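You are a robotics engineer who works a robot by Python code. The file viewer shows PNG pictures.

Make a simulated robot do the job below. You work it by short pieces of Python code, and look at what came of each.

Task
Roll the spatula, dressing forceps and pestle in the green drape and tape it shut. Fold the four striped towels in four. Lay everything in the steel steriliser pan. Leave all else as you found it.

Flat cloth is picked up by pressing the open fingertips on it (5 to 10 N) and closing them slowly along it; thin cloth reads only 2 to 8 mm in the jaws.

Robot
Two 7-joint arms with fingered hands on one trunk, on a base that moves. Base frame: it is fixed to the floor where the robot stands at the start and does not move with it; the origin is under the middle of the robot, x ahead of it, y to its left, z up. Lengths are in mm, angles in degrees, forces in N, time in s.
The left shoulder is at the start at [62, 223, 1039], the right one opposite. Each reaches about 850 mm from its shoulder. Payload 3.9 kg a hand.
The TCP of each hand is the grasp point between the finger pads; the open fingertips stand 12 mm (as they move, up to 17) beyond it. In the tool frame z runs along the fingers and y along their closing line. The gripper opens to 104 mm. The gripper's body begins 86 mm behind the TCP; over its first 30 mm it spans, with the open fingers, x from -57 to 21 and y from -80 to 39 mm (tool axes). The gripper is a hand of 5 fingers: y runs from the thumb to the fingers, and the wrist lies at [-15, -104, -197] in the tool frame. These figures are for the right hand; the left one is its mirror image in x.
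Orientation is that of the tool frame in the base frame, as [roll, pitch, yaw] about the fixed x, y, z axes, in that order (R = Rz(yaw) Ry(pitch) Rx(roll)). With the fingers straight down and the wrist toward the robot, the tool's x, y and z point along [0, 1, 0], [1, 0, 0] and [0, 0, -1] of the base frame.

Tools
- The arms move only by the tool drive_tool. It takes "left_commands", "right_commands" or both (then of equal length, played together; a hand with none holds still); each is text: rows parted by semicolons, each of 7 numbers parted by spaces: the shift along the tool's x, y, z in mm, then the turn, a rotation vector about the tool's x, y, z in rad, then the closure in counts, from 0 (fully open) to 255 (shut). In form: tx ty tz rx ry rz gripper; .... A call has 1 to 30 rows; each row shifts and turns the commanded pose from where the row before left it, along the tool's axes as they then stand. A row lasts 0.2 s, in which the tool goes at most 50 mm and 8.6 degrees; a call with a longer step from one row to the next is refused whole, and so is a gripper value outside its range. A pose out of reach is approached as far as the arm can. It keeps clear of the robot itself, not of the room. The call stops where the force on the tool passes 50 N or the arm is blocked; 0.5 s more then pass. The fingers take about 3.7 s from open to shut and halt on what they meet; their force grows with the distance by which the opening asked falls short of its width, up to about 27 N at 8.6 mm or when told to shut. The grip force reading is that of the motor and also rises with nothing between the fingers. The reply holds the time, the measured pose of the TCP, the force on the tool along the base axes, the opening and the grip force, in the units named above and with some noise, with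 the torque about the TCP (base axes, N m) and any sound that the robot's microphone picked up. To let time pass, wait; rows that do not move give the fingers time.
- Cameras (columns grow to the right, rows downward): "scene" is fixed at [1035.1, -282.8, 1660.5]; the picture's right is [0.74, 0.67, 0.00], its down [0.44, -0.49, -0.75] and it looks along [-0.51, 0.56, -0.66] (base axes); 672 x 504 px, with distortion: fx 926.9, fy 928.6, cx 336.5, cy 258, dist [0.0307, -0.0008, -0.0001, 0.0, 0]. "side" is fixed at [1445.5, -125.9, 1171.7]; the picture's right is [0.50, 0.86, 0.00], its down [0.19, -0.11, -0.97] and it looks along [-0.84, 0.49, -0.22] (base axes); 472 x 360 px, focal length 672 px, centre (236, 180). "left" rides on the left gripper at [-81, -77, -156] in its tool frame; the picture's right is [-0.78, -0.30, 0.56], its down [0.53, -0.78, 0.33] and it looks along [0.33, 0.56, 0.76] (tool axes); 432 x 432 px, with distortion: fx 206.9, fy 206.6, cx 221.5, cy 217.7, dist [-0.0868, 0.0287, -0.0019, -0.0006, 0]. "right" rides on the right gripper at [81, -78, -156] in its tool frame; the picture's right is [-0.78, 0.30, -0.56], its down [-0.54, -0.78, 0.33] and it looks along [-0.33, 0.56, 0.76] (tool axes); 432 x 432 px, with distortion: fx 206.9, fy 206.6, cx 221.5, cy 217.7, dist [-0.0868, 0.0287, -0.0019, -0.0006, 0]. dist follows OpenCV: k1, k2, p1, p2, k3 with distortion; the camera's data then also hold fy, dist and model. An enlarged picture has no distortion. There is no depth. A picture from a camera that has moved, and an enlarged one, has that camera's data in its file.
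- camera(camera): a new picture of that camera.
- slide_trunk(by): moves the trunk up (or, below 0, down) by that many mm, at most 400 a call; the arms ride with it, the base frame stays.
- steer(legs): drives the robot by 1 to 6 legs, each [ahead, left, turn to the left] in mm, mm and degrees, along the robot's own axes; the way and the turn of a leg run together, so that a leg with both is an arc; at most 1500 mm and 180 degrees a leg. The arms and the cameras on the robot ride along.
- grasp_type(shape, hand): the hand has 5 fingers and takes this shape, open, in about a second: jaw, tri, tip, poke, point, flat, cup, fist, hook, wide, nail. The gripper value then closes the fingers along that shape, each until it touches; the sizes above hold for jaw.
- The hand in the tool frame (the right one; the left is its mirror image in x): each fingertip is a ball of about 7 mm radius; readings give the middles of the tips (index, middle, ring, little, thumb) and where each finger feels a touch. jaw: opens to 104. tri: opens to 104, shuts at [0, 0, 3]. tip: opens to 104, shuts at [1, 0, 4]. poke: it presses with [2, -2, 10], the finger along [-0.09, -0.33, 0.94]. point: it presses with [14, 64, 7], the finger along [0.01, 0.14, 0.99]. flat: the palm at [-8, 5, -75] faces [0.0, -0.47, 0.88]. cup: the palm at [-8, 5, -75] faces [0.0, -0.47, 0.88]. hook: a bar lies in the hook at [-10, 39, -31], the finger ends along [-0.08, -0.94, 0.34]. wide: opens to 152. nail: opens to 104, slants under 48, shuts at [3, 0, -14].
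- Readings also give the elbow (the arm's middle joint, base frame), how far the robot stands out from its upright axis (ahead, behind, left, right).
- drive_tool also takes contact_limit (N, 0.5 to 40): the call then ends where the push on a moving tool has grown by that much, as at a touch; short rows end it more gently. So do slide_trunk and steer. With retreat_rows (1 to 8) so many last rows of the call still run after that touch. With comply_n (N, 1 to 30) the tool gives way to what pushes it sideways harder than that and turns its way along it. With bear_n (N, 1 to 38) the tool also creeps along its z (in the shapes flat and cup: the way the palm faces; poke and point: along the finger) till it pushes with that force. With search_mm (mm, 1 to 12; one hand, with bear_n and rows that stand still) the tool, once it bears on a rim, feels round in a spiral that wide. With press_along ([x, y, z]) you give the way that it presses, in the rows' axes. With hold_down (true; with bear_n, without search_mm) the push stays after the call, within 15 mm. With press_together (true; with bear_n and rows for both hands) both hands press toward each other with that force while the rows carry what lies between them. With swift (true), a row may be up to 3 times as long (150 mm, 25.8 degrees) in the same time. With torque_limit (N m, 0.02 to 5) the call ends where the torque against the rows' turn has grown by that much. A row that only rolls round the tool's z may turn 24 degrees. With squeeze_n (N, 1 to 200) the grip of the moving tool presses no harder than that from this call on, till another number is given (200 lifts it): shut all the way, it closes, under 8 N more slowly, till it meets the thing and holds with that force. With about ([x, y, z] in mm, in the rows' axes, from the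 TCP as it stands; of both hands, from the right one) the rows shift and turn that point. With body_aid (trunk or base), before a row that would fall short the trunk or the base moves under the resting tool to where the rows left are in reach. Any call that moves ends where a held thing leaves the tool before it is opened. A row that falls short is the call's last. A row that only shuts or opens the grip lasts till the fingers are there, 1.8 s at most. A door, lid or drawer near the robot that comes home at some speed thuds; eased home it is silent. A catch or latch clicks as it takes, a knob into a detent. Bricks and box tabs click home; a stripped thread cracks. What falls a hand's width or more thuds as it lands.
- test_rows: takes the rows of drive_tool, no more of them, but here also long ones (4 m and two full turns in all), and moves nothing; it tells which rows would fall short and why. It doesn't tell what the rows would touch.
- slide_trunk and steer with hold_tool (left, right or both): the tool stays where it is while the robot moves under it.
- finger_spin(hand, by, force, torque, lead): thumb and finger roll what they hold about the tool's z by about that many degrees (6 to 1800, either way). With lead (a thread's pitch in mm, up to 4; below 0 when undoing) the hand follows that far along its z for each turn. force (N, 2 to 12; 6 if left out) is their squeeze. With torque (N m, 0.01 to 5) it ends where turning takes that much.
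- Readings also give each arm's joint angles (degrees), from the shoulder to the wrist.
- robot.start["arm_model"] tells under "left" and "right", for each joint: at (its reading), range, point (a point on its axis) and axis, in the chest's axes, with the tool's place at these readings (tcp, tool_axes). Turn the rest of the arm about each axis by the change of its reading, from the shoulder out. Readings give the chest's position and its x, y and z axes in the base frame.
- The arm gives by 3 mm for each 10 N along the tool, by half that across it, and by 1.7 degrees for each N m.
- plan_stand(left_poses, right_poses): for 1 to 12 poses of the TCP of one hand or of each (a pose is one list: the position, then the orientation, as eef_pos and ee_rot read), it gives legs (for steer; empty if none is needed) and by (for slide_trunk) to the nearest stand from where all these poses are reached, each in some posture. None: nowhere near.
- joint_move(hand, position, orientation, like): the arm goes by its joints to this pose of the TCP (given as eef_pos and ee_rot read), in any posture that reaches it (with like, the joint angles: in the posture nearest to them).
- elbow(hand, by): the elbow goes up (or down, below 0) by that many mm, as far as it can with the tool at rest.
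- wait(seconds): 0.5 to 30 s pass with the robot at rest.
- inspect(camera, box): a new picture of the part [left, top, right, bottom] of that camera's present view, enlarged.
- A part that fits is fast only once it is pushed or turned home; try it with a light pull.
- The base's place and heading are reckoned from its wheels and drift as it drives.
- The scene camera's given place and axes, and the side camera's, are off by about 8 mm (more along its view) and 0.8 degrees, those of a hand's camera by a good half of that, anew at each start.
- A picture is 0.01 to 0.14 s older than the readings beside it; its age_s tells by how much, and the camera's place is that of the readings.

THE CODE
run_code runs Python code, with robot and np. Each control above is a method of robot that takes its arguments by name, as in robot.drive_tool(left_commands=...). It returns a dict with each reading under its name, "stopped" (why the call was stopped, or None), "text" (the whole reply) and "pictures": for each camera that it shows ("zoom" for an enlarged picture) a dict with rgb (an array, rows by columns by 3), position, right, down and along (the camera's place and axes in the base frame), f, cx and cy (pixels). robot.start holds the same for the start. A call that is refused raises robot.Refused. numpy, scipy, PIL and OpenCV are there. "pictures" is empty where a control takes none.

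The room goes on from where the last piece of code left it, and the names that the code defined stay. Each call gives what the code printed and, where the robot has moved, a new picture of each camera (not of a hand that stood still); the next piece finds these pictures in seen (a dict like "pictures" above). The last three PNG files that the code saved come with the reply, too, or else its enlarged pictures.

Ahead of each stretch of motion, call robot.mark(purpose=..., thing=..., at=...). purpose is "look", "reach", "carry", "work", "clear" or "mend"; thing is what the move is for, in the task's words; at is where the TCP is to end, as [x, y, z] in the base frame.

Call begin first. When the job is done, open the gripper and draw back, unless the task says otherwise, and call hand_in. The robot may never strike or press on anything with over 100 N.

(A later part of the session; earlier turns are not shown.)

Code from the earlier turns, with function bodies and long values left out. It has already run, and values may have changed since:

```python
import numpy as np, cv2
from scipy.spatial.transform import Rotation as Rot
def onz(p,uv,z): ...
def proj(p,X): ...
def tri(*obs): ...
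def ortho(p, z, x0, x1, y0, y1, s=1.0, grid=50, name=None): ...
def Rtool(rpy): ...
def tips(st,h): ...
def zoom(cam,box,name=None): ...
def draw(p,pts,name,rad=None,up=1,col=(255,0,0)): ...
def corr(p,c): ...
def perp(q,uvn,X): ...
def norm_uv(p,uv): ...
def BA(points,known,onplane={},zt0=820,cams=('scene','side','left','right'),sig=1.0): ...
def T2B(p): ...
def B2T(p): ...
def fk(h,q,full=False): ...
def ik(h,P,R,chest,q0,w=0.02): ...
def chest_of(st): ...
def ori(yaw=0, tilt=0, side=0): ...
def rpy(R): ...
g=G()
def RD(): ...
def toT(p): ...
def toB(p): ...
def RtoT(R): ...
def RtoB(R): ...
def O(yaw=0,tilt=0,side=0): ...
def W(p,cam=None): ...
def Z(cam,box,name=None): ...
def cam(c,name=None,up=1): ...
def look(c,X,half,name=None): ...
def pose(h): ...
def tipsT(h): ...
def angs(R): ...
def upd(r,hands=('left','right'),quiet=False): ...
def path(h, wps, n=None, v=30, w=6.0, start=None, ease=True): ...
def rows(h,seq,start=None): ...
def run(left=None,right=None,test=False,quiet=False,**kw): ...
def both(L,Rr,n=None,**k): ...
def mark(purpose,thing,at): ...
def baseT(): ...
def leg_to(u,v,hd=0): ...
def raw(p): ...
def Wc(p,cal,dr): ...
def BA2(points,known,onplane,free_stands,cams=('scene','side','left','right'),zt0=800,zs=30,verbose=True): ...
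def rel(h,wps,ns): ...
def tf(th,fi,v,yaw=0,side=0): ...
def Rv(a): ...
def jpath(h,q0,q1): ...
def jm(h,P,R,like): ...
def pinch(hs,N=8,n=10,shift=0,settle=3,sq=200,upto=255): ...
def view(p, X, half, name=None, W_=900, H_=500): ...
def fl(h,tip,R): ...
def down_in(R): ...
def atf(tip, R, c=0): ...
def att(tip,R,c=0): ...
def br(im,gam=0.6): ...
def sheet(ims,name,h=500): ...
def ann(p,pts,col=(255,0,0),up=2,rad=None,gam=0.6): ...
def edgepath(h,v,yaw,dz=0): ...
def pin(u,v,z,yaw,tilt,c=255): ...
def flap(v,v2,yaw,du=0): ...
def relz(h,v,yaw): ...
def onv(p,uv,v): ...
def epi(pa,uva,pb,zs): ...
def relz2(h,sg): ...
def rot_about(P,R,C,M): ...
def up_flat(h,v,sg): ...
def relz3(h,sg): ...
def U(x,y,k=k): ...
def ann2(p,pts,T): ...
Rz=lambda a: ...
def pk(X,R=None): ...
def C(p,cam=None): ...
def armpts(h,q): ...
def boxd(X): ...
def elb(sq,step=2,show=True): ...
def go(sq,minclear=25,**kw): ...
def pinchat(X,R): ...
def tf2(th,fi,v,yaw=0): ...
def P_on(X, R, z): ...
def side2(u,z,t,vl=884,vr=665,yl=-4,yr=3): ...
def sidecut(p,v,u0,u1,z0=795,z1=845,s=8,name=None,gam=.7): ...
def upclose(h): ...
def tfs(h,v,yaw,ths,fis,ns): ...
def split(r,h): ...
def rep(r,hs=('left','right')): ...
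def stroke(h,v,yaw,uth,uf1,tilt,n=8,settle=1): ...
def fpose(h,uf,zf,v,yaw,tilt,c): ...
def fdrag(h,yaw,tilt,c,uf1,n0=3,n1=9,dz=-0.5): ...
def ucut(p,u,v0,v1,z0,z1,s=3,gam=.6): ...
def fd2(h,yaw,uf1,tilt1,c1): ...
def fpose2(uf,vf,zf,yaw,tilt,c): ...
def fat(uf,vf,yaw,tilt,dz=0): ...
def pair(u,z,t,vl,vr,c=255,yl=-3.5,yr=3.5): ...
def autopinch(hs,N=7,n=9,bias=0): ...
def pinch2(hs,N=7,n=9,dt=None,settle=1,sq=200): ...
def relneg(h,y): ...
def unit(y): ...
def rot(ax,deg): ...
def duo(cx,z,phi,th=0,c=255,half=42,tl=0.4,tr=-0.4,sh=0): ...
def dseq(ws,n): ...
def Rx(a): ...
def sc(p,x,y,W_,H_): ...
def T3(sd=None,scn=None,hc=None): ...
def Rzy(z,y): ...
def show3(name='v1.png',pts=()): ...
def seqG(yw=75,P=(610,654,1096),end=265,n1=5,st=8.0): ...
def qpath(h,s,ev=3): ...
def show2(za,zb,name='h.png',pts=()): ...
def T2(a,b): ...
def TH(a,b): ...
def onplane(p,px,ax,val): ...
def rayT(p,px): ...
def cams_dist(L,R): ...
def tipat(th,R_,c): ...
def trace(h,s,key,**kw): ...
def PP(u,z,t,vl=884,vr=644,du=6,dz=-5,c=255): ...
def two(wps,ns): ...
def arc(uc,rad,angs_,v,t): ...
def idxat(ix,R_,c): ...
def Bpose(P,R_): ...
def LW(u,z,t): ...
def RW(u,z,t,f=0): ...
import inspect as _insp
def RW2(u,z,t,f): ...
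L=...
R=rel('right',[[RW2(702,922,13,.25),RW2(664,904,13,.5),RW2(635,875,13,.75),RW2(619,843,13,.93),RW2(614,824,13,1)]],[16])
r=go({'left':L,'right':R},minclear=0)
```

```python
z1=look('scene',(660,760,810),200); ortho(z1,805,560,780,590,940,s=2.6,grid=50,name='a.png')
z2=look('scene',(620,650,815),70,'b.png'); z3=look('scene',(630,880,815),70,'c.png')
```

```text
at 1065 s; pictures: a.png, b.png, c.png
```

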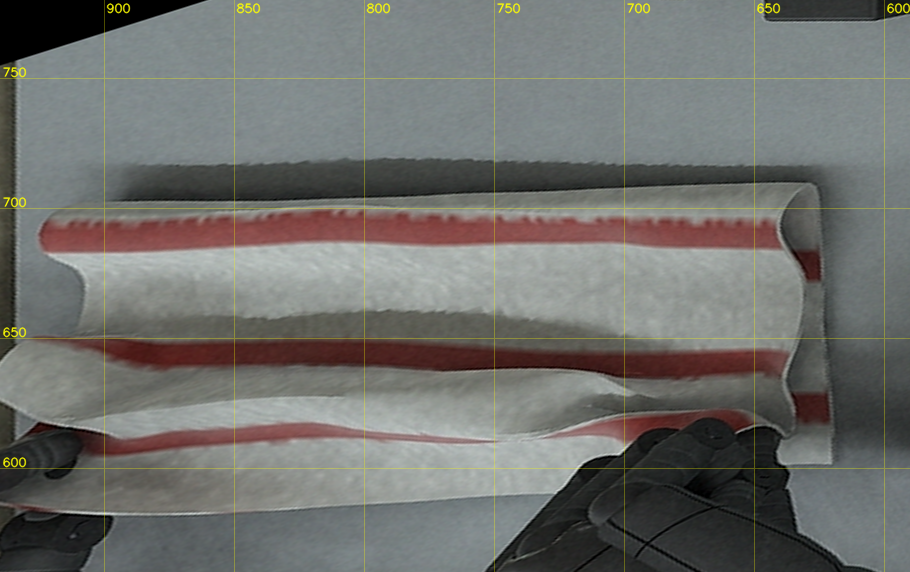

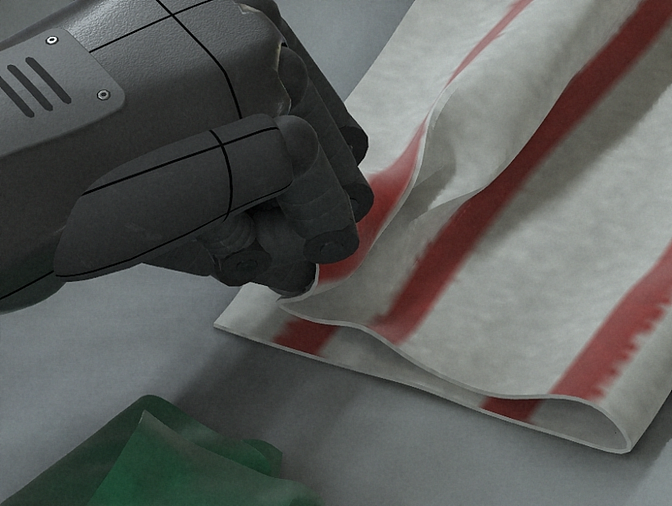

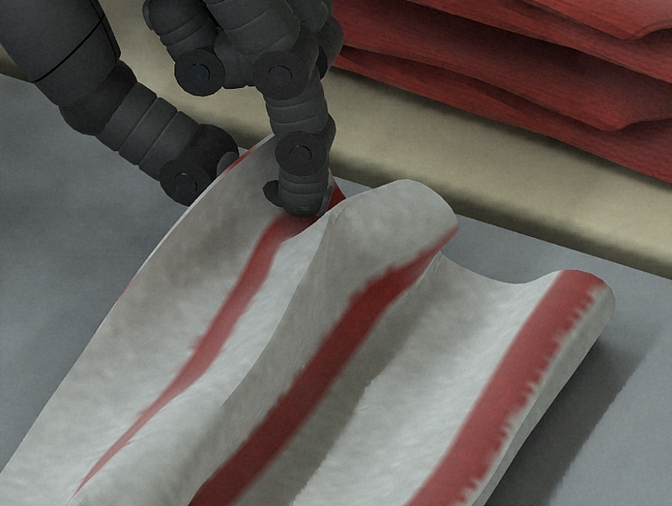

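```python
L=rel('left',[[((638,887,862),O(0,39,0),255),((683,887,892),O(0,30,0),255),((738,887,900),O(0,24,0),255)]],[12])
R=rel('right',[[RW2(636,865,13,.8),RW2(682,897,13,.6),RW2(740,906,13,.45)]],[12])
mark('mend','white/red striped towel',(740,641,906))
r=go({'left':L,'right':R},minclear=0)
z1=look('scene',(680,760,830),200,'b.png'); ortho(z1,802,560,800,590,940,s=2.6,grid=50,name='a.png'); pr=cam('right','c.png',2)
```

```text
left arm clearance 73 at row 0 [407. 903. 898.] | end elbow [ 377. 1135.  981.] q [ 52.  35. -56. 103.   8. -67.  60.] ikerr 0.1
right arm clearance 43 at row 0 [505. 458. 893.] | end elbow [ 386.  297. 1072.] q [ 74.  45. -92.  83.  20.   7.  86.] ikerr 0.0
t 1067.9 stopped: None
  left [738.1 886.8 900.1] ang [ 0.1 24.2  0. ] F [ 0.4 -0.8  0.5] open 8.7 ff 8.9 q [81, 41, -96, 104, 15, -63, 88]
  right [740.3 641.2 906.3] ang [18.2 32.4 35.1] F [0.7 1.4 1.9] open 0.0 ff 8.6 q [75, 45, -93, 84, 26, 7, 81]
   left joints allow a turn about the tool's z of [60.0, -120.0]
   right joints allow a turn about the tool's z of [190.0, -90.0]
   stops so far 1
at 1068 s; pictures: scene, right, left, side, b.png, a.png, c.png
```

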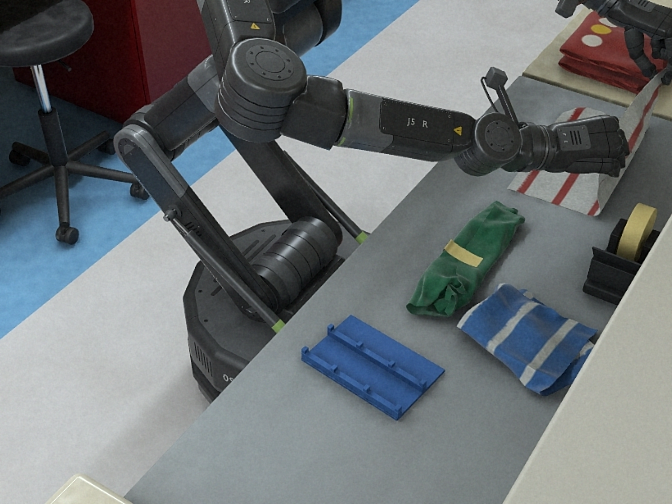

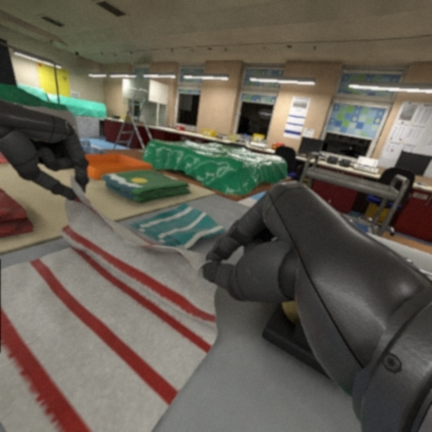

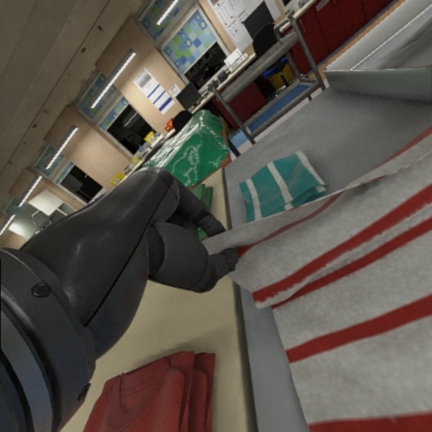

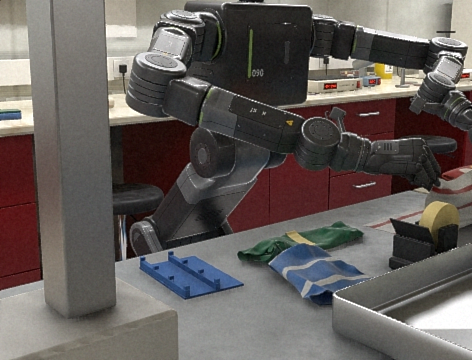

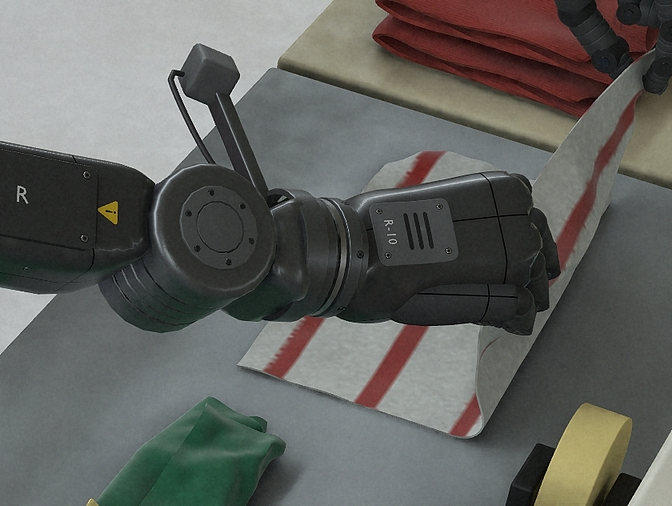

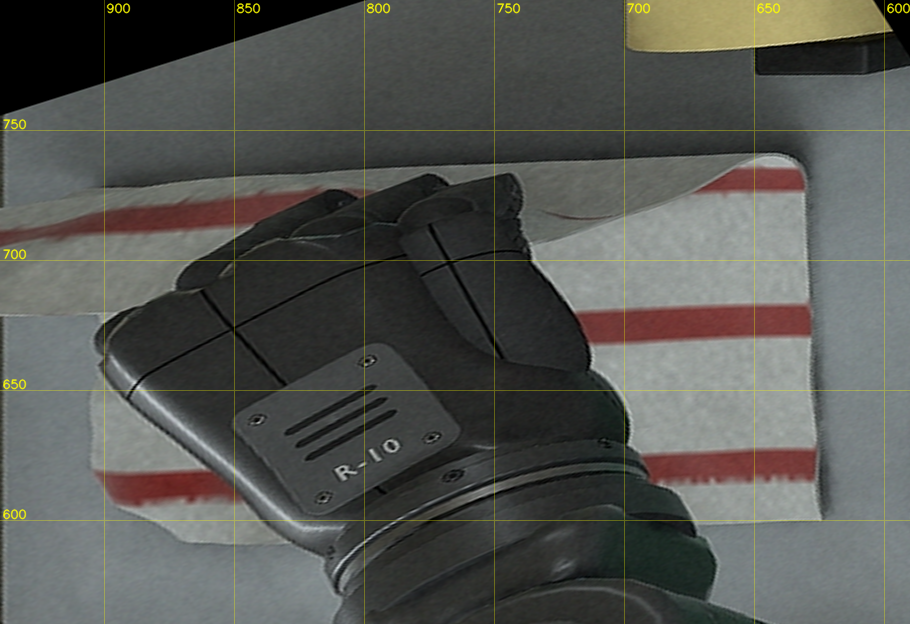

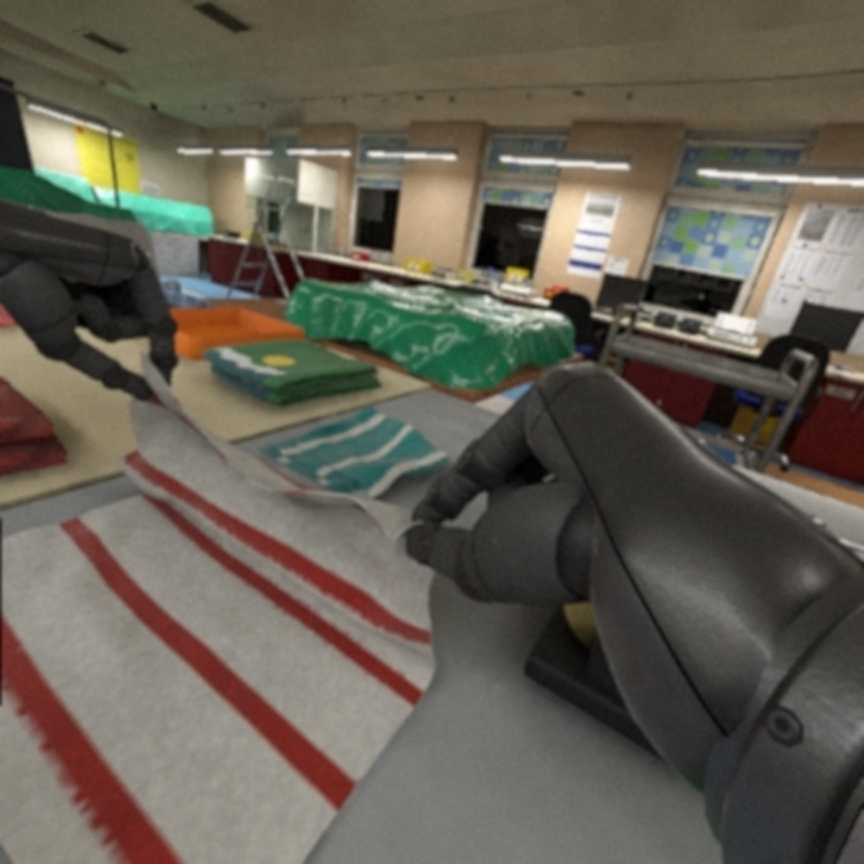

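```python
L=rel('left',[[((700,887,876),O(0,32,0),255),((660,887,853),O(0,40,0),255),((630,887,836),O(0,44,0),255),((609,887,826),O(0,45,0),255)]],[13])
R=rel('right',[[RW2(702,880,13,.6),RW2(663,856,13,.8),RW2(633,837,13,.93),RW2(612,825,13,1)]],[13])
mark('work','white/red striped towel',(612,641,825))
r=go({'left':L,'right':R},minclear=0)
z1=look('scene',(660,760,810),200,'b.png'); ortho(z1,803,560,780,590,940,s=2.6,grid=50,name='a.png'); z2=look('scene',(640,650,815),80,'c.png')
```

```text
left arm clearance 73 at row 10 [409. 902. 899.] | end elbow [ 177. 1110.  862.] q [  3.  29. -37. 118. -48. -48.  70.] ikerr 0.0
right arm clearance 41 at row 12 [502. 458. 891.] | end elbow [279. 270. 974.] q [ 35.  51. -62. 100. -11.  13.  63.] ikerr 0.0
t 1071.3 stopped: None
  left [607.8 887.  825.8] ang [-0.1 45.   0.3] F [ 0.7 -0.6  0.5] open 8.5 ff 8.5 q [58, 45, -106, 118, -38, -84, 109]
  right [611.4 641.1 825.1] ang [54.5 45.1  0.4] F [1.  1.3 2. ] open 0.0 ff 8.8 q [40, 53, -69, 99, 9, 13, 45]
   left joints allow a turn about the tool's z of [100.0, -130.0]
   right joints allow a turn about the tool's z of [120.0, -250.0]
   stops so far 1
at 1071 s; pictures: scene, right, left, side, b.png, a.png, c.png
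```

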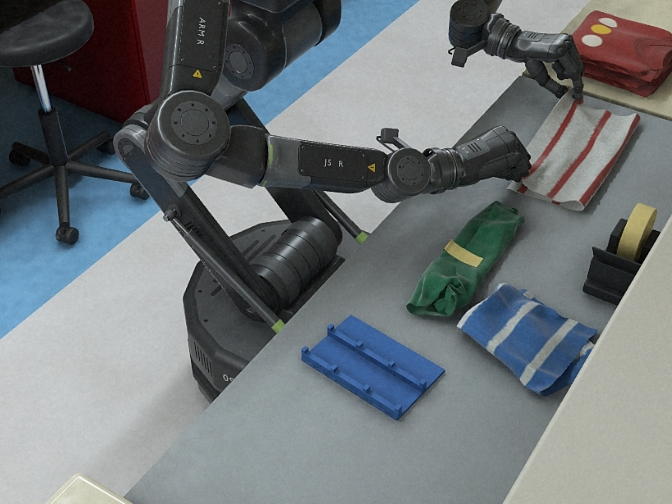

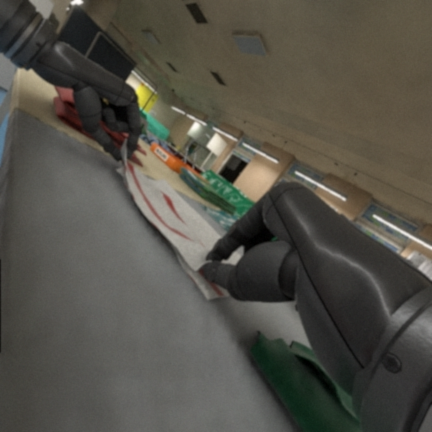

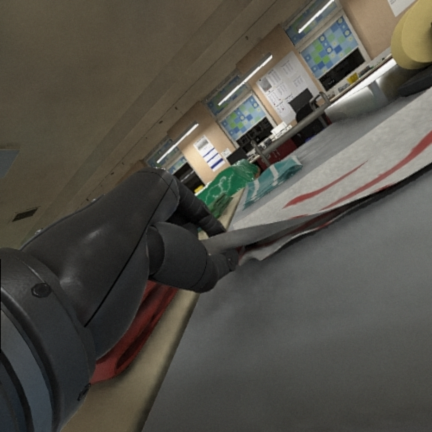

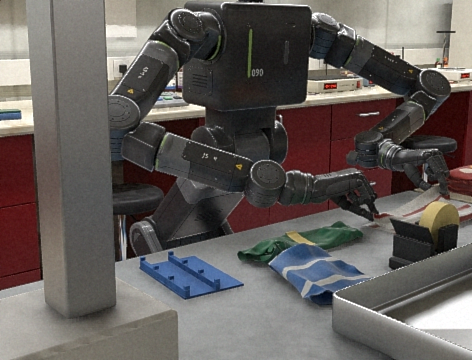

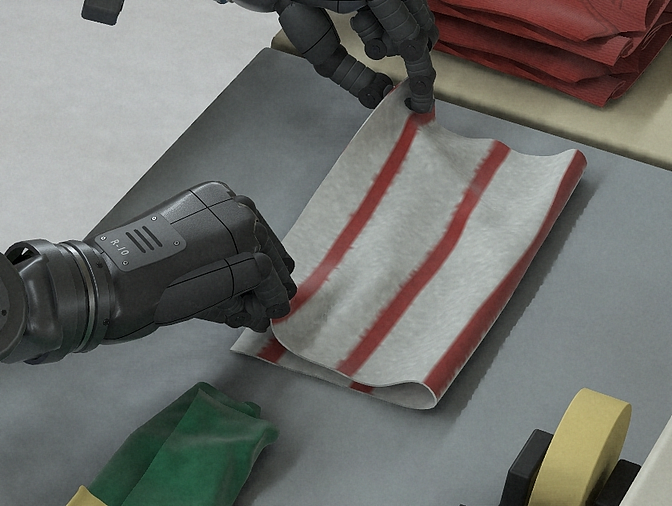

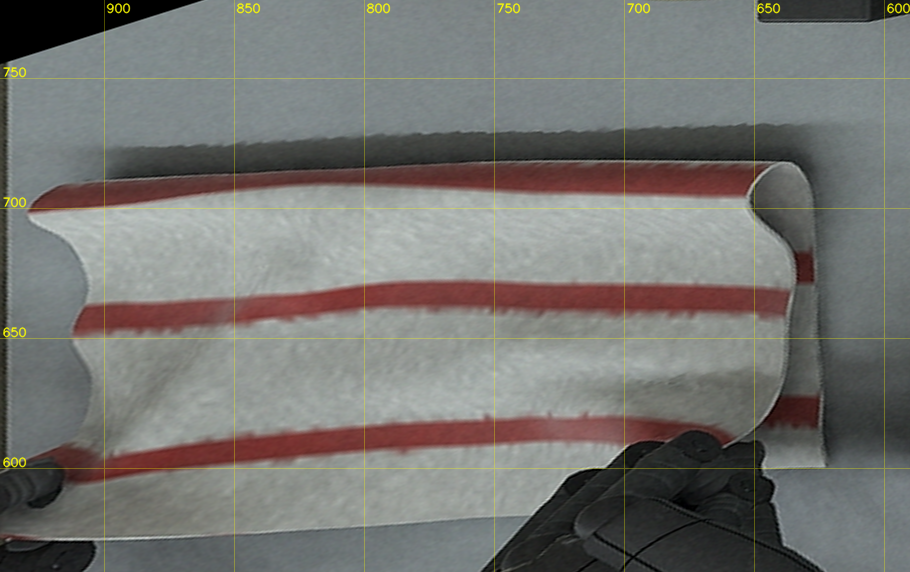

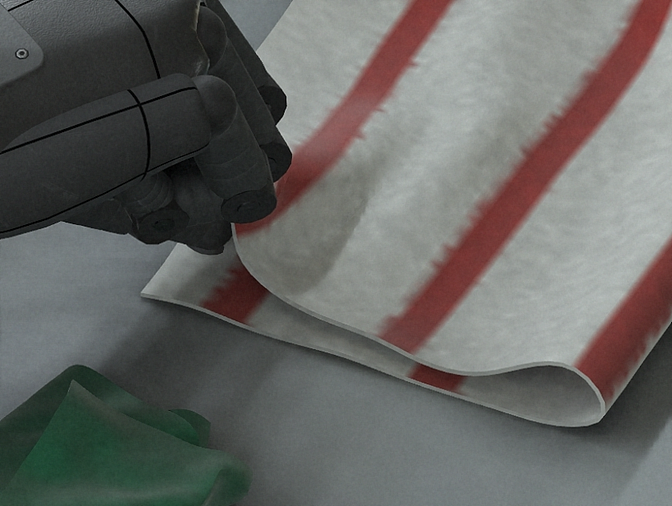

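```python
tl=tipsT('left')[4]; tr=tipsT('right')[4]; print(tl,tr)
RL=O(0,45,0); RR=O(55,45,0)
L=rel('left',[tipat((tl[0]+3,887,815),RL,225),tipat((tl[0]-4,887,813),RL,195),[tipat((tl[0]-22,887,813),RL,165),tipat((tl[0]-45,887,822),RL,140),tipat((tl[0]-60,890,850),RL,110)]],[3,3,8])
R=rel('right',[tipat((tr[0]+2,tr[1],815),RR,225),tipat((tr[0]-3,tr[1]-4,814),RR,195),[tipat((tr[0]-16,tr[1]-14,816),RR,165),tipat((tr[0]-32,tr[1]-22,832),RR,140),tipat((tr[0]-36,tr[1]-18,865),O(60,38,0),110)]],[3,3,8])
mark('clear','white/red striped towel',tuple(R[-1][0]))
c=elb({'left':L,'right':R})
for k in range(4):
    r=run(left=L,right=R)
    if not(r['stopped'] and 'left the tool' in r['stopped']): break
    P=pose('left')[0]; i=int(np.argmin([np.linalg.norm(x[0]-P) for x in L]))+1; L=L[i:];R=R[i:]
    if not L: break
z1=look('scene',(660,760,810),200,'b.png'); ortho(z1,803,560,780,590,940,s=2.6,grid=50,name='a.png')
```

```text
[603.6 886.7 820.2] [610.4 638.1 817.4]
left arm clearance 72 at row 2 [400. 902. 892.] | end elbow [ 152. 1117.  866.] q [ -2.  30. -34. 132. -42. -54.  60.] ikerr 0.1
right arm clearance 41 at row 0 [503. 459. 891.] | end elbow [ 311.  240. 1070.] q [ 65.  61. -88. 111. -16.   7.  83.] ikerr 0.0
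t 1074.6 stopped: None
  left [567.3 890.3 877.7] ang [-0.1 45.   0.3] F [ 0.2 -0.3  0.2] open 58.8 ff 0.1 q [60, 49, -106, 132, -36, -90, 103]
  right [587.8 643.6 890.2] ang [60.3 38.1 -0.3] F [0.7 1.1 1.5] open 56.8 ff 0.2 q [69, 61, -94, 111, 7, 7, 60]
   left joints allow a turn about the tool's z of [100.0, -110.0]
   right joints allow a turn about the tool's z of [170.0, -270.0]
   stops so far 1
at 1075 s; pictures: scene, right, left, side, b.png, a.png
```

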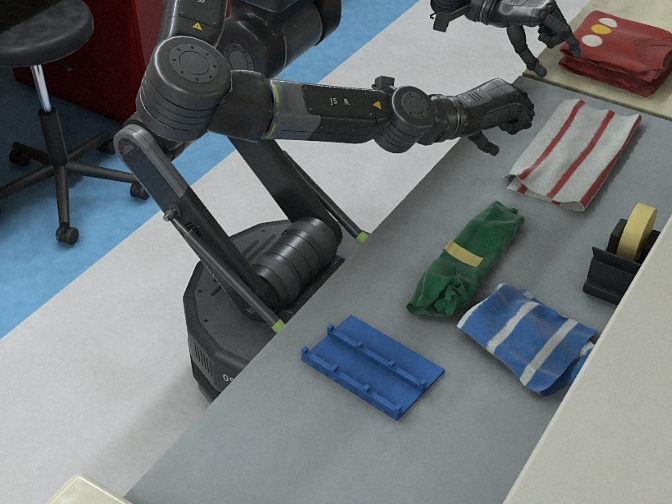

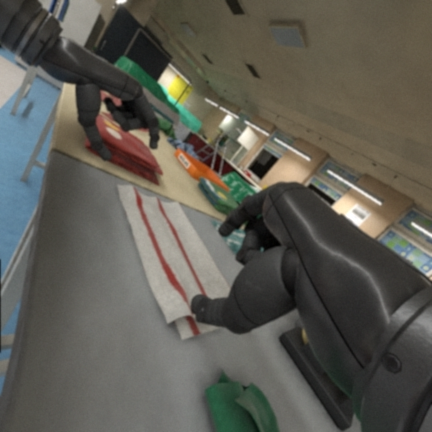

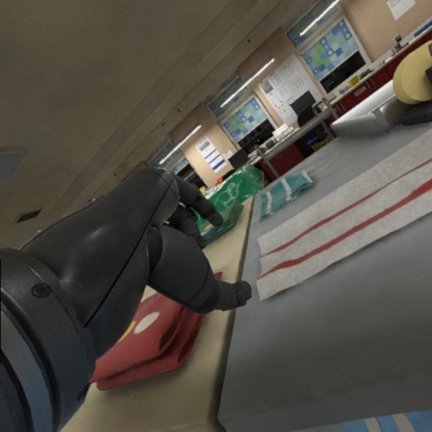

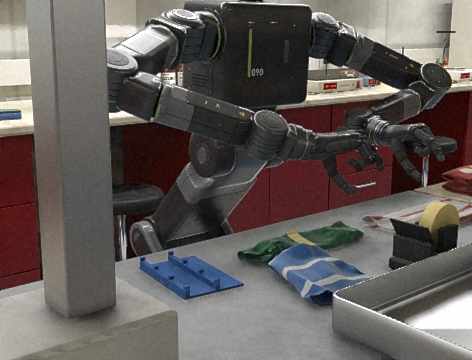

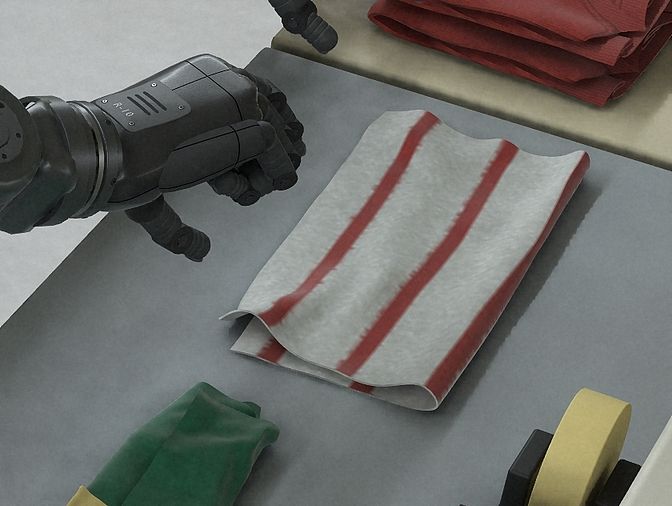

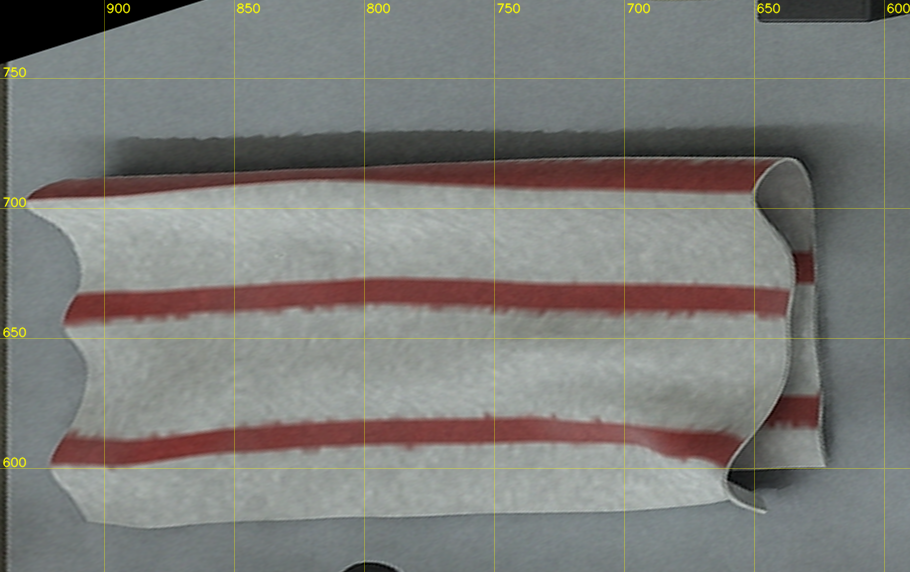

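```python
R=rel('right',[[((630,700,900),O(75,18,0),50),((680,755,865),O(88,3,0),0),((690,763,826),O(90,0,0),0)]],[12])
L=rel('left',[[((520,890,885),O(-5,48,-10),115),((470,880,880),O(-5,52,-20),120)]],[12])
print(cams_dist(L,R))
mark('reach','white/red striped towel',(690,763,811))
r=go({'left':L,'right':R},minclear=0)
if r:
    r=run(right=rel('right',[((690,763,815),O(90,0,0),0)]+[((690,763,815),O(90,0,0),0)],[2,3]),bear_n=8); rep(r,('right',))
z1=look('scene',(660,760,810),200,'b.png')
```

```text
267.0
left arm clearance 143 at row 0 [352. 908. 944.] | end elbow [ 142. 1242.  986.] q [ -7.  61. -50. 136. -77. -46. 119.] ikerr 0.0
right arm clearance 138 at row 0 [505. 464. 988.] | end elbow [ 469.  474. 1069.] q [ 77.  10. -85.  52. -72.  60. 121.] ikerr 0.0
t 1078.3 stopped: None
  left [470.3 880.4 879.9] ang [ -4.5  52.  -20.6] F [ 0.6 -0.2  0.8] open 55.6 ff 0.0 q [53, 64, -118, 137, -72, -74, 127]
  right [690.2 764.3 825.8] ang [90.  -0.2  0. ] F [ 0.5 -0.3  0.4] open 101.4 ff 0.1 q [97, 5, -131, 53, -18, 44, 102]
   left joints allow a turn about the tool's z of [100.0, -50.0]
   right joints allow a turn about the tool's z of [30.0, -20.0]
   stops so far 1
t 1079.6 stopped: None
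  right [690.4 764.  810.6] ang [89.9 -0.  -0.1] F [0.6 0.3 8.3] open 102.2 ff 0.1 q [94, 4, -131, 51, -18, 44, 101]
   left_mean force [0.61, 0.06, 0.79]
   right_mean force [0.3, -0.25, 8.03]
   right joints allow a turn about the tool's z of [30.0, -20.0]
   stops so far 1
right [[689.7, 822.7, 808.8], [699.3, 760.2, 857.9], [714.8, 757.2, 866.8], [690.5, 703.9, 809.5]] Nt,Nf [1.9 6.1] [0.04, 0.07, -0.02] [0.5, 0.4, 8.3] c 0
at 1080 s; pictures: scene, right, left, side, b.png
```

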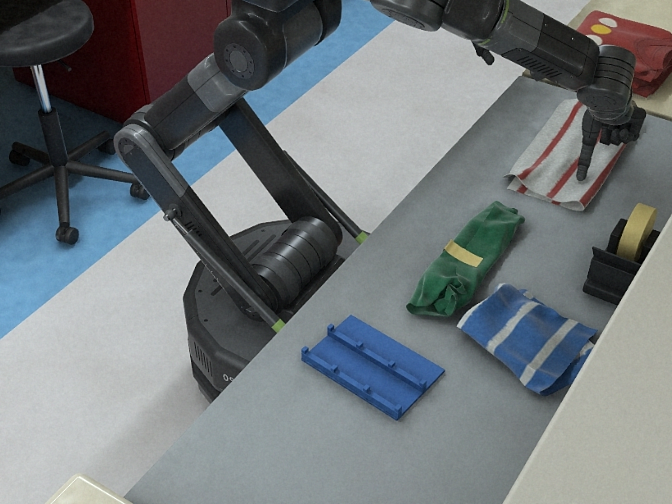

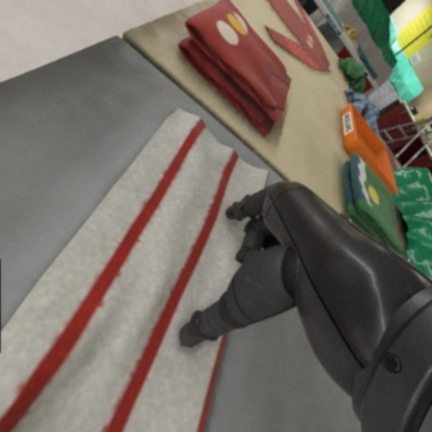

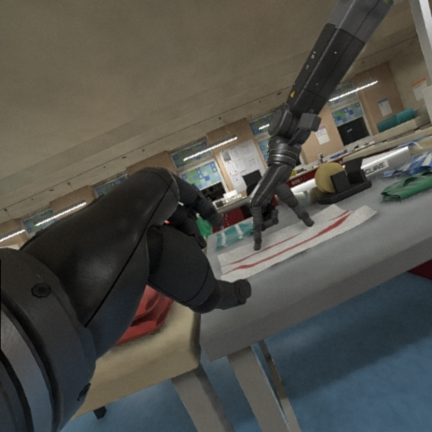

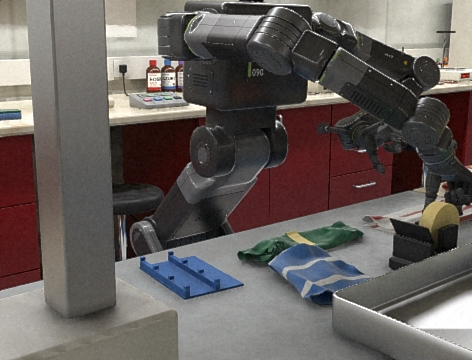

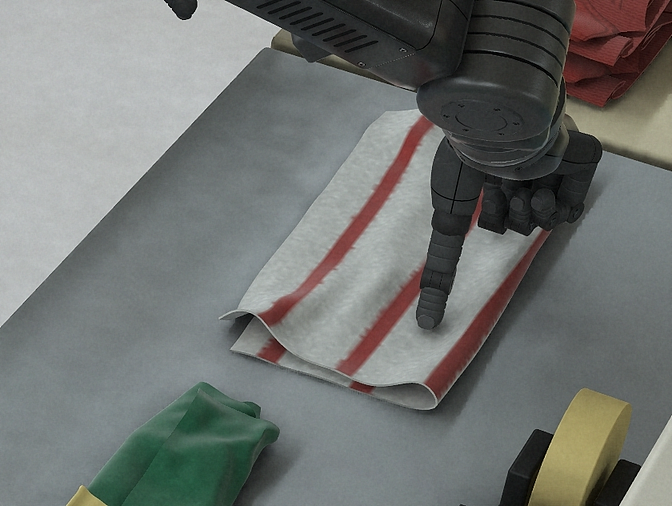

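```python
z=810.6
R=rel('right',[[((668,742,z),O(62,0,0),0),((635,715,z),O(28,0,0),0),((589,690,z),O(-1.5,0,0),0)]],[20])
L=rel('left',[[((440,880,870),O(-3,58,-26),120),((425,860,850),O(0,64,-30),120)]],[20])
print(cams_dist(L,R)); c=elb({'right':R,'left':L})
mark('work','white/red striped towel',(589,690,z))
r=run(right=R,bear_n=8); rep(r,('right',))
z1=look('scene',(590,730,810),200,'b.png'); ortho(z1,803,420,760,600,900,s=2.2,grid=50,name='a.png')
```

```text
256.0
right arm clearance 90 at row 10 [414. 557. 923.] | end elbow [221. 564. 837.] q [  11.   -8.   -3.  112. -164.   81.  172.] ikerr 93.3
left arm clearance 186 at row 0 [270. 980. 908.] | end elbow [ 174. 1234.  969.] q [   6.   59.  -79.  123. -106.  -65.  138.] ikerr 0.0
t 1081.9 stopped: None
  right [661.6 734.5 810.9] ang [53.8 -0.1  0.5] F [1.3 0.5 7.3] open 99.4 ff 0.0 q [109, 7, -148, 84, -32, 4, 155]
   right hand out of reach, approached as far as the arm can row 9 (row 9: joint 3, 7 at its end (1 is at the shoulder); short by 5.0 mm and 4.0 degrees)
   right joints allow a turn about the tool's z of [0.0, -80.0]
   stops so far 1
right [[696.5, 782.1, 808.6], [667.0, 726.0, 858.1], [677.9, 714.3, 866.9], [625.5, 687.8, 808.9]] Nt,Nf [5.9 1.4] [-0.26, 0.17, 0.07] [1.2, 0.7, 7.3] c 0
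at 1082 s; pictures: scene, right, side, b.png, a.png
```

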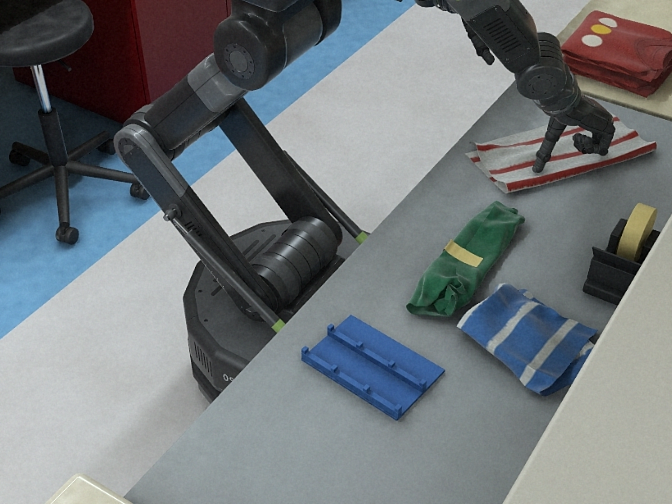

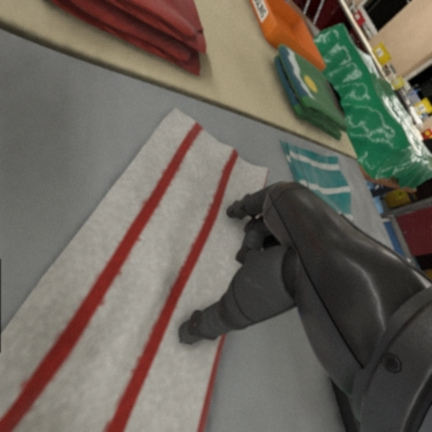

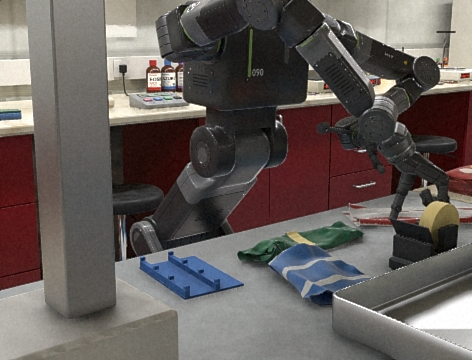

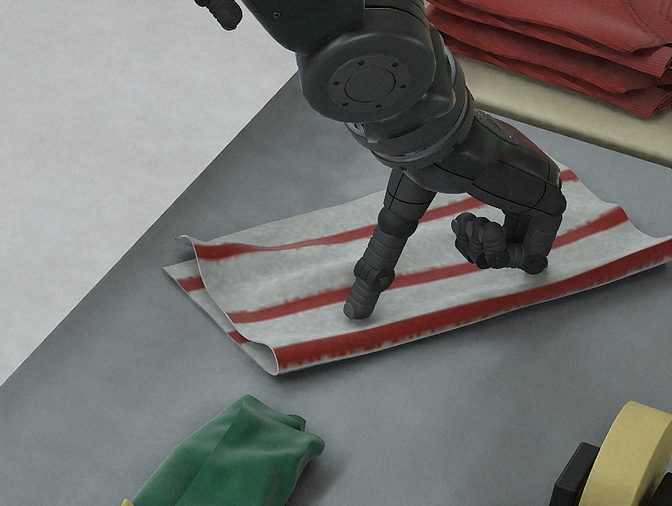

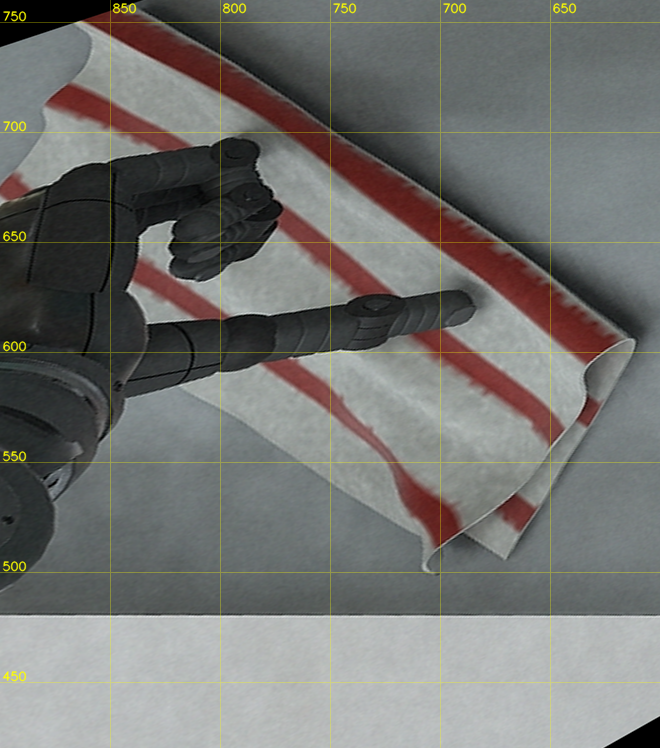

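```python
print([j['range'] for j in robot.start['arm_model']['right']['joints']] if 'joints' in robot.start['arm_model']['right'] else robot.start['arm_model']['right'])
print({k:g.st[k] for k in g.st if 'elbow' in k or 'joint' in k})
R=rel('right',[[((635,715,z),O(28,0,0),0),((589,690,z),O(-1.5,0,0),0)]],[13])
print(robot.test_rows(right_commands=rows('right',R))['text'][:900])
import re
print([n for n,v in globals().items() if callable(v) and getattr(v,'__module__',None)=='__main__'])
```

```text
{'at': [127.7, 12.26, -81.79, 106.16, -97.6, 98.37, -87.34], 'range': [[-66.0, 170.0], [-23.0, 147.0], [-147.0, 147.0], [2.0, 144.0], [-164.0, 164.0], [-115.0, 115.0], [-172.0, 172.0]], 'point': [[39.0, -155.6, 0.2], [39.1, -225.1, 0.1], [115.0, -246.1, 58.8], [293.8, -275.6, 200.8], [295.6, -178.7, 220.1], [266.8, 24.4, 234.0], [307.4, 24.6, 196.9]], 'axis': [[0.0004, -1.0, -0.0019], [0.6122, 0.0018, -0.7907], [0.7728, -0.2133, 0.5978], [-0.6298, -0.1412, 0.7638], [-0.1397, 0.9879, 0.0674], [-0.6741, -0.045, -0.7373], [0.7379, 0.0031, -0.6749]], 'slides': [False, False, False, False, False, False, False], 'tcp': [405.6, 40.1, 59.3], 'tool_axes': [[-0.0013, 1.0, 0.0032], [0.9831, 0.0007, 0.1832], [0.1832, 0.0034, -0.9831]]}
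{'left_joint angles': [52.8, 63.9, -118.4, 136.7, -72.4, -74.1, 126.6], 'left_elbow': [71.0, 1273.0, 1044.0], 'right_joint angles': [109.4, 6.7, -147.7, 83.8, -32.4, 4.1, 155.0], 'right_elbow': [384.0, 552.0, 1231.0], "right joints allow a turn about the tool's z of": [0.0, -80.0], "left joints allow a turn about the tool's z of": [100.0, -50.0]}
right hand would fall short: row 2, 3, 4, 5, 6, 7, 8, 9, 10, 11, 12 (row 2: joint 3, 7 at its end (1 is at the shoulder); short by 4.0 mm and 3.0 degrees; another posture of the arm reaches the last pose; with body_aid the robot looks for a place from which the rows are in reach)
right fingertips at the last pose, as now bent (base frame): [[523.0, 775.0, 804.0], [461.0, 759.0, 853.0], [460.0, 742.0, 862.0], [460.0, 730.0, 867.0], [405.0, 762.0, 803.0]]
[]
at 1082 s; pictures: scene, side
```

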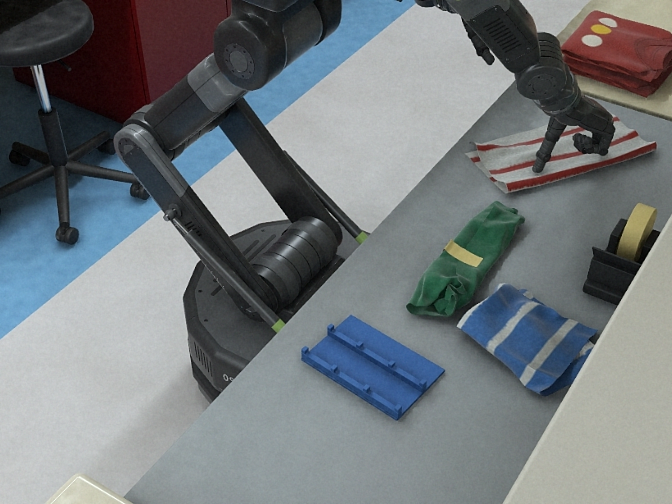

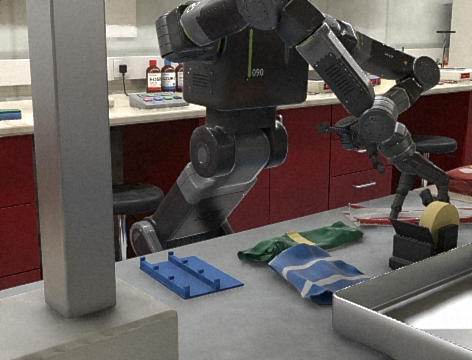

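```python
import types
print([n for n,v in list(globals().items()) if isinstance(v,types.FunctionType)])
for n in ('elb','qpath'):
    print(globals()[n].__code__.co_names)
def tr(wps,n):
    s=rel('right',[wps],[n]); t=robot.test_rows(right_commands=rows('right',s))['text']; return t[:170]
for name,w in {
 'a':[((620,700,z),O(54,0,0),0),((600,690,z),O(25,0,0),0),((589,690,z),O(0,0,0),0)],
 'b':[((660,690,z),O(54,0,0),0),((630,690,z),O(25,0,0),0),((589,690,z),O(0,0,0),0)],
 'c':[((690,720,z),O(40,0,0),0),((660,700,z),O(10,0,0),0),((589,690,z),O(0,0,0),0)],
 'd':[((620,735,z),O(56,0,0),0),((600,720,z),O(25,0,0),0),((589,690,z),O(0,0,0),0)],
 'e':[((655,725,z),O(45,0,10),0),((630,705,z),O(20,0,15),0),((589,690,z),O(0,0,15),0)],
 'f':[((655,725,z),O(45,0,-10),0),((630,705,z),O(20,0,-10),0),((589,690,z),O(0,0,0),0)]}.items():
    print(name,tr(w,20))
```

```text
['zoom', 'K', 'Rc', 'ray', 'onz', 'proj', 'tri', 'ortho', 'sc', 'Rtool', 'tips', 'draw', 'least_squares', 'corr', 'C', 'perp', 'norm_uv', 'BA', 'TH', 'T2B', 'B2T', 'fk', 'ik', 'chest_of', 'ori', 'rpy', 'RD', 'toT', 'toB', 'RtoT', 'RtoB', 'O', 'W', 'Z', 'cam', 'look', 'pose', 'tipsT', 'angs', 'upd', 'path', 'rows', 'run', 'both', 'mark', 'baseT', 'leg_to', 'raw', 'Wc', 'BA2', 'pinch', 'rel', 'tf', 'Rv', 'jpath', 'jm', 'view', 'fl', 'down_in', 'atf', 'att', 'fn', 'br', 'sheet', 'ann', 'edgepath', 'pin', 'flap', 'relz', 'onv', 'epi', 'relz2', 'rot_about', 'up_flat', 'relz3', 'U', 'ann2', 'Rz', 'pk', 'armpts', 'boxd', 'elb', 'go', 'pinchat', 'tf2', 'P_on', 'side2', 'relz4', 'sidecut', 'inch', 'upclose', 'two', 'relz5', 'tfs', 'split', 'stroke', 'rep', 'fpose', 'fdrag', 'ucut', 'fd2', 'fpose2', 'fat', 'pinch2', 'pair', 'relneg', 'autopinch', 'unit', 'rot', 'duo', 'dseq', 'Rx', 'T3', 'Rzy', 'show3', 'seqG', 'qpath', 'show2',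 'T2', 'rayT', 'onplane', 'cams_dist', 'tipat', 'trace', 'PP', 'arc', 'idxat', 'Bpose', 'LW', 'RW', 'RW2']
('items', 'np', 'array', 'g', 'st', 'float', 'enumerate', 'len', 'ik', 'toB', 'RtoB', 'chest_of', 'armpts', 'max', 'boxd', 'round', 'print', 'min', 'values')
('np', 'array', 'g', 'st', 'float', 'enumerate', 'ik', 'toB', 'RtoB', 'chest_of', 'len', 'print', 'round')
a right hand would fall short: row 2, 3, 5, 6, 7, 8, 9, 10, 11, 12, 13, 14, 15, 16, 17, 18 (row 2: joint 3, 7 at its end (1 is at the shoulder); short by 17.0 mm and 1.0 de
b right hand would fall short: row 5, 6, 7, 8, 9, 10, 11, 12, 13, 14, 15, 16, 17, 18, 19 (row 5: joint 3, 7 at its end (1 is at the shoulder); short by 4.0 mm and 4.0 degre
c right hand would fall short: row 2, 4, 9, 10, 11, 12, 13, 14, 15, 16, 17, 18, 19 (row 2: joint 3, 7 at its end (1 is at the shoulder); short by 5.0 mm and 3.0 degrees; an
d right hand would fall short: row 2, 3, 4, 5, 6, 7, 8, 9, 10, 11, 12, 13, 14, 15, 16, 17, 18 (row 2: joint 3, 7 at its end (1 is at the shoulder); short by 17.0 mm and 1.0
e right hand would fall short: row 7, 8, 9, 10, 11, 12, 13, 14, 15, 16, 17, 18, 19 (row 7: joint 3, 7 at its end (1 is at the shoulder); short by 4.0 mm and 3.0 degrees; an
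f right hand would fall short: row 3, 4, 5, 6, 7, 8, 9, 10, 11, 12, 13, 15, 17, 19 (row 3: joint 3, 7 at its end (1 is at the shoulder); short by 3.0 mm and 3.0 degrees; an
at 1082 s; pictures: scene, side
```

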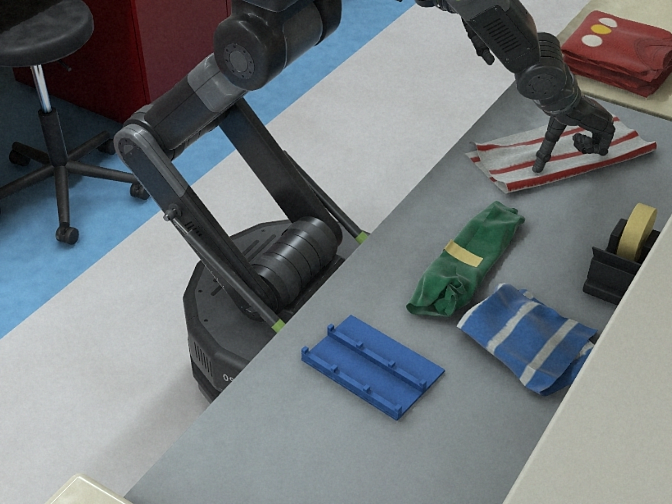

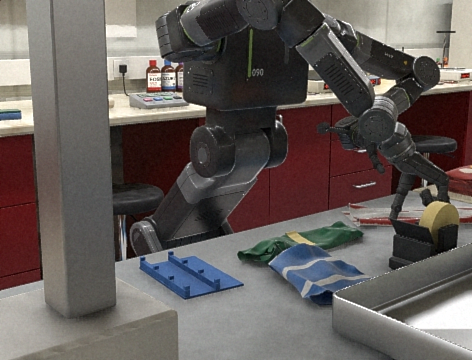

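```python
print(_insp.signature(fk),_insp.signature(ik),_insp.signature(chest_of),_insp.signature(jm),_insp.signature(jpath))
ch=chest_of(g.st); q0=np.array(g.st['right_joint angles'])
o=fk('right',q0,ch); print(type(o),len(o)); print([np.round(x,1) for x in o[:2]], toB(pose('right')[0]))
```

```text
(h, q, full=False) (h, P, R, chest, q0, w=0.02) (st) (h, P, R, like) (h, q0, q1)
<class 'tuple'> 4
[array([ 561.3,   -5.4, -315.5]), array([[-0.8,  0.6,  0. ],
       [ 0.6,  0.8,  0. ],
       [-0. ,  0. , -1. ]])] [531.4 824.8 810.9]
at 1082 s; pictures: none, as the robot has not moved
```

```python
from scipy.optimize import least_squares as LSQ
print(ch)
def fkB(h,q):
    P,R_=fk(h,q)[:2]; return ch[0]+ch[1]@P, ch[1]@R_
print(np.round(fkB('right',q0)[0],1))
def solve(h,PT,RT,q3,guess):
    PB=toB(np.array(PT,float)); RB=RtoB(RT)
    def f(x):
        q=np.r_[x[:2],q3,x[2:]]; P,R_=fkB(h,q)
        return np.r_[P-PB,200*Rot.from_matrix(R_.T@RB).as_rotvec()]
    s=LSQ(f,np.r_[guess[:2],guess[3:]]); return np.r_[s.x[:2],q3,s.x[2:]],np.linalg.norm(s.fun)
P,R_=pose('right')
for lab,PT,RT in (('now',P,R_),('y40',(650,725,z),O(40,0,0)),('y28',(635,715,z),O(28,0,0)),('goal',(589,690,z),O(0,0,0))):
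    print(lab); q=q0.copy()
    for q3 in (-147,-140,-130,-120,-110,-100,-85,-70):
        q,e=solve('right',PT,RT,q3,q); print('  ',np.round(q),round(e,1))
```

```text
(array([  -7.1,  747.5, 1156.8]), array([[ 1. , -0.1,  0.1],
       [ 0.1,  1. ,  0. ],
       [-0.1, -0. ,  1. ]]))
[531.3 823.2 811.8]
now
   [   3.   -9. -147.    7.   65.    8.  179.] 1251.2
   [   2.   -9. -140.    7.   57.    8.  179.] 1251.2
   [   2.   -9. -130.    7.   45.    7.  181.] 1251.2
   [   1.   -8. -120.    7.   30.    7.  186.] 1251.2
   [   1.   -8. -110.    7.   15.    7.  191.] 1251.2
   [   0.   -8. -100.    7.   -1.    7.  197.] 1251.2
   [ -1.  -8. -85.   7. -24.   7. 205.] 1251.2
   [ -2.  -8. -70.   7. -45.   7. 211.] 1251.2
y40
   [   9.   -8. -147.    7.   65.   10.  195.] 1244.2
   [   9.   -8. -140.    7.   58.    9.  195.] 1244.2
   [   8.   -7. -130.    7.   46.    9.  197.] 1244.2
   [   8.   -7. -120.    7.   32.    8.  201.] 1244.2
   [   7.   -7. -110.    7.   18.    8.  205.] 1244.2
   [   7.   -6. -100.    7.    3.    8.  210.] 1244.2
   [  6.  -6. -85.   7. -19.   8. 217.] 1244.2
   [  5.  -7. -70.   7. -40.   9. 223.] 1244.2
y28
   [  14.   -5. -147.    7.   68.   11.  209.] 1247.7
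   [  14.   -5. -140.    7.   61.   11.  209.] 1247.7
   [  13.   -4. -130.    7.   49.   10.  211.] 1247.7
   [  13.   -4. -120.    7.   37.   10.  213.] 1247.7
   [  12.   -4. -110.    7.   23.    9.  217.] 1247.7
   [  12.   -4. -100.    7.    9.    9.  221.] 1247.7
   [ 11.  -4. -85.   7. -12.   9. 227.] 1247.7
   [ 10.  -4. -70.   7. -33.  10. 233.] 1247.7
goal
   [  22.    4. -147.    7.   79.   15.  234.] 1294.9
   [  22.    5. -140.    7.   72.   15.  234.] 1294.9
   [  21.    5. -130.    7.   61.   14.  235.] 1294.9
   [  21.    6. -120.    7.   50.   14.  237.] 1294.9
   [  20.    6. -110.    7.   38.   13.  238.] 1294.9
   [  20.    6. -100.    7.   26.   13.  241.] 1294.9
   [ 19.   6. -85.   7.   7.  13. 245.] 1294.9
   [ 18.   6. -70.   7. -13.  13. 250.] 1294.9
at 1082 s; pictures: none, as the robot has not moved
```

```python
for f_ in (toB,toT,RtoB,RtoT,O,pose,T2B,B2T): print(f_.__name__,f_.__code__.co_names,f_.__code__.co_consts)
print(RT)
```

```text
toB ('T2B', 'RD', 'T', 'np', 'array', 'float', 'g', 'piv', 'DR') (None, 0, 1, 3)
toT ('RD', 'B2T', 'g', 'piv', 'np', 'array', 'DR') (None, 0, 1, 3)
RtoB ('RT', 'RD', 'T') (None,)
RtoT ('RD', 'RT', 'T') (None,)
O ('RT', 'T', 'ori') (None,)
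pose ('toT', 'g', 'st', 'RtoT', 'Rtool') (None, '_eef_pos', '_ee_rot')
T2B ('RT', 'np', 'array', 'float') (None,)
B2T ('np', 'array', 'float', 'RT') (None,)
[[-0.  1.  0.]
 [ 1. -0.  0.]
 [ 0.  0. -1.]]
at 1082 s; pictures: none, as the robot has not moved
```

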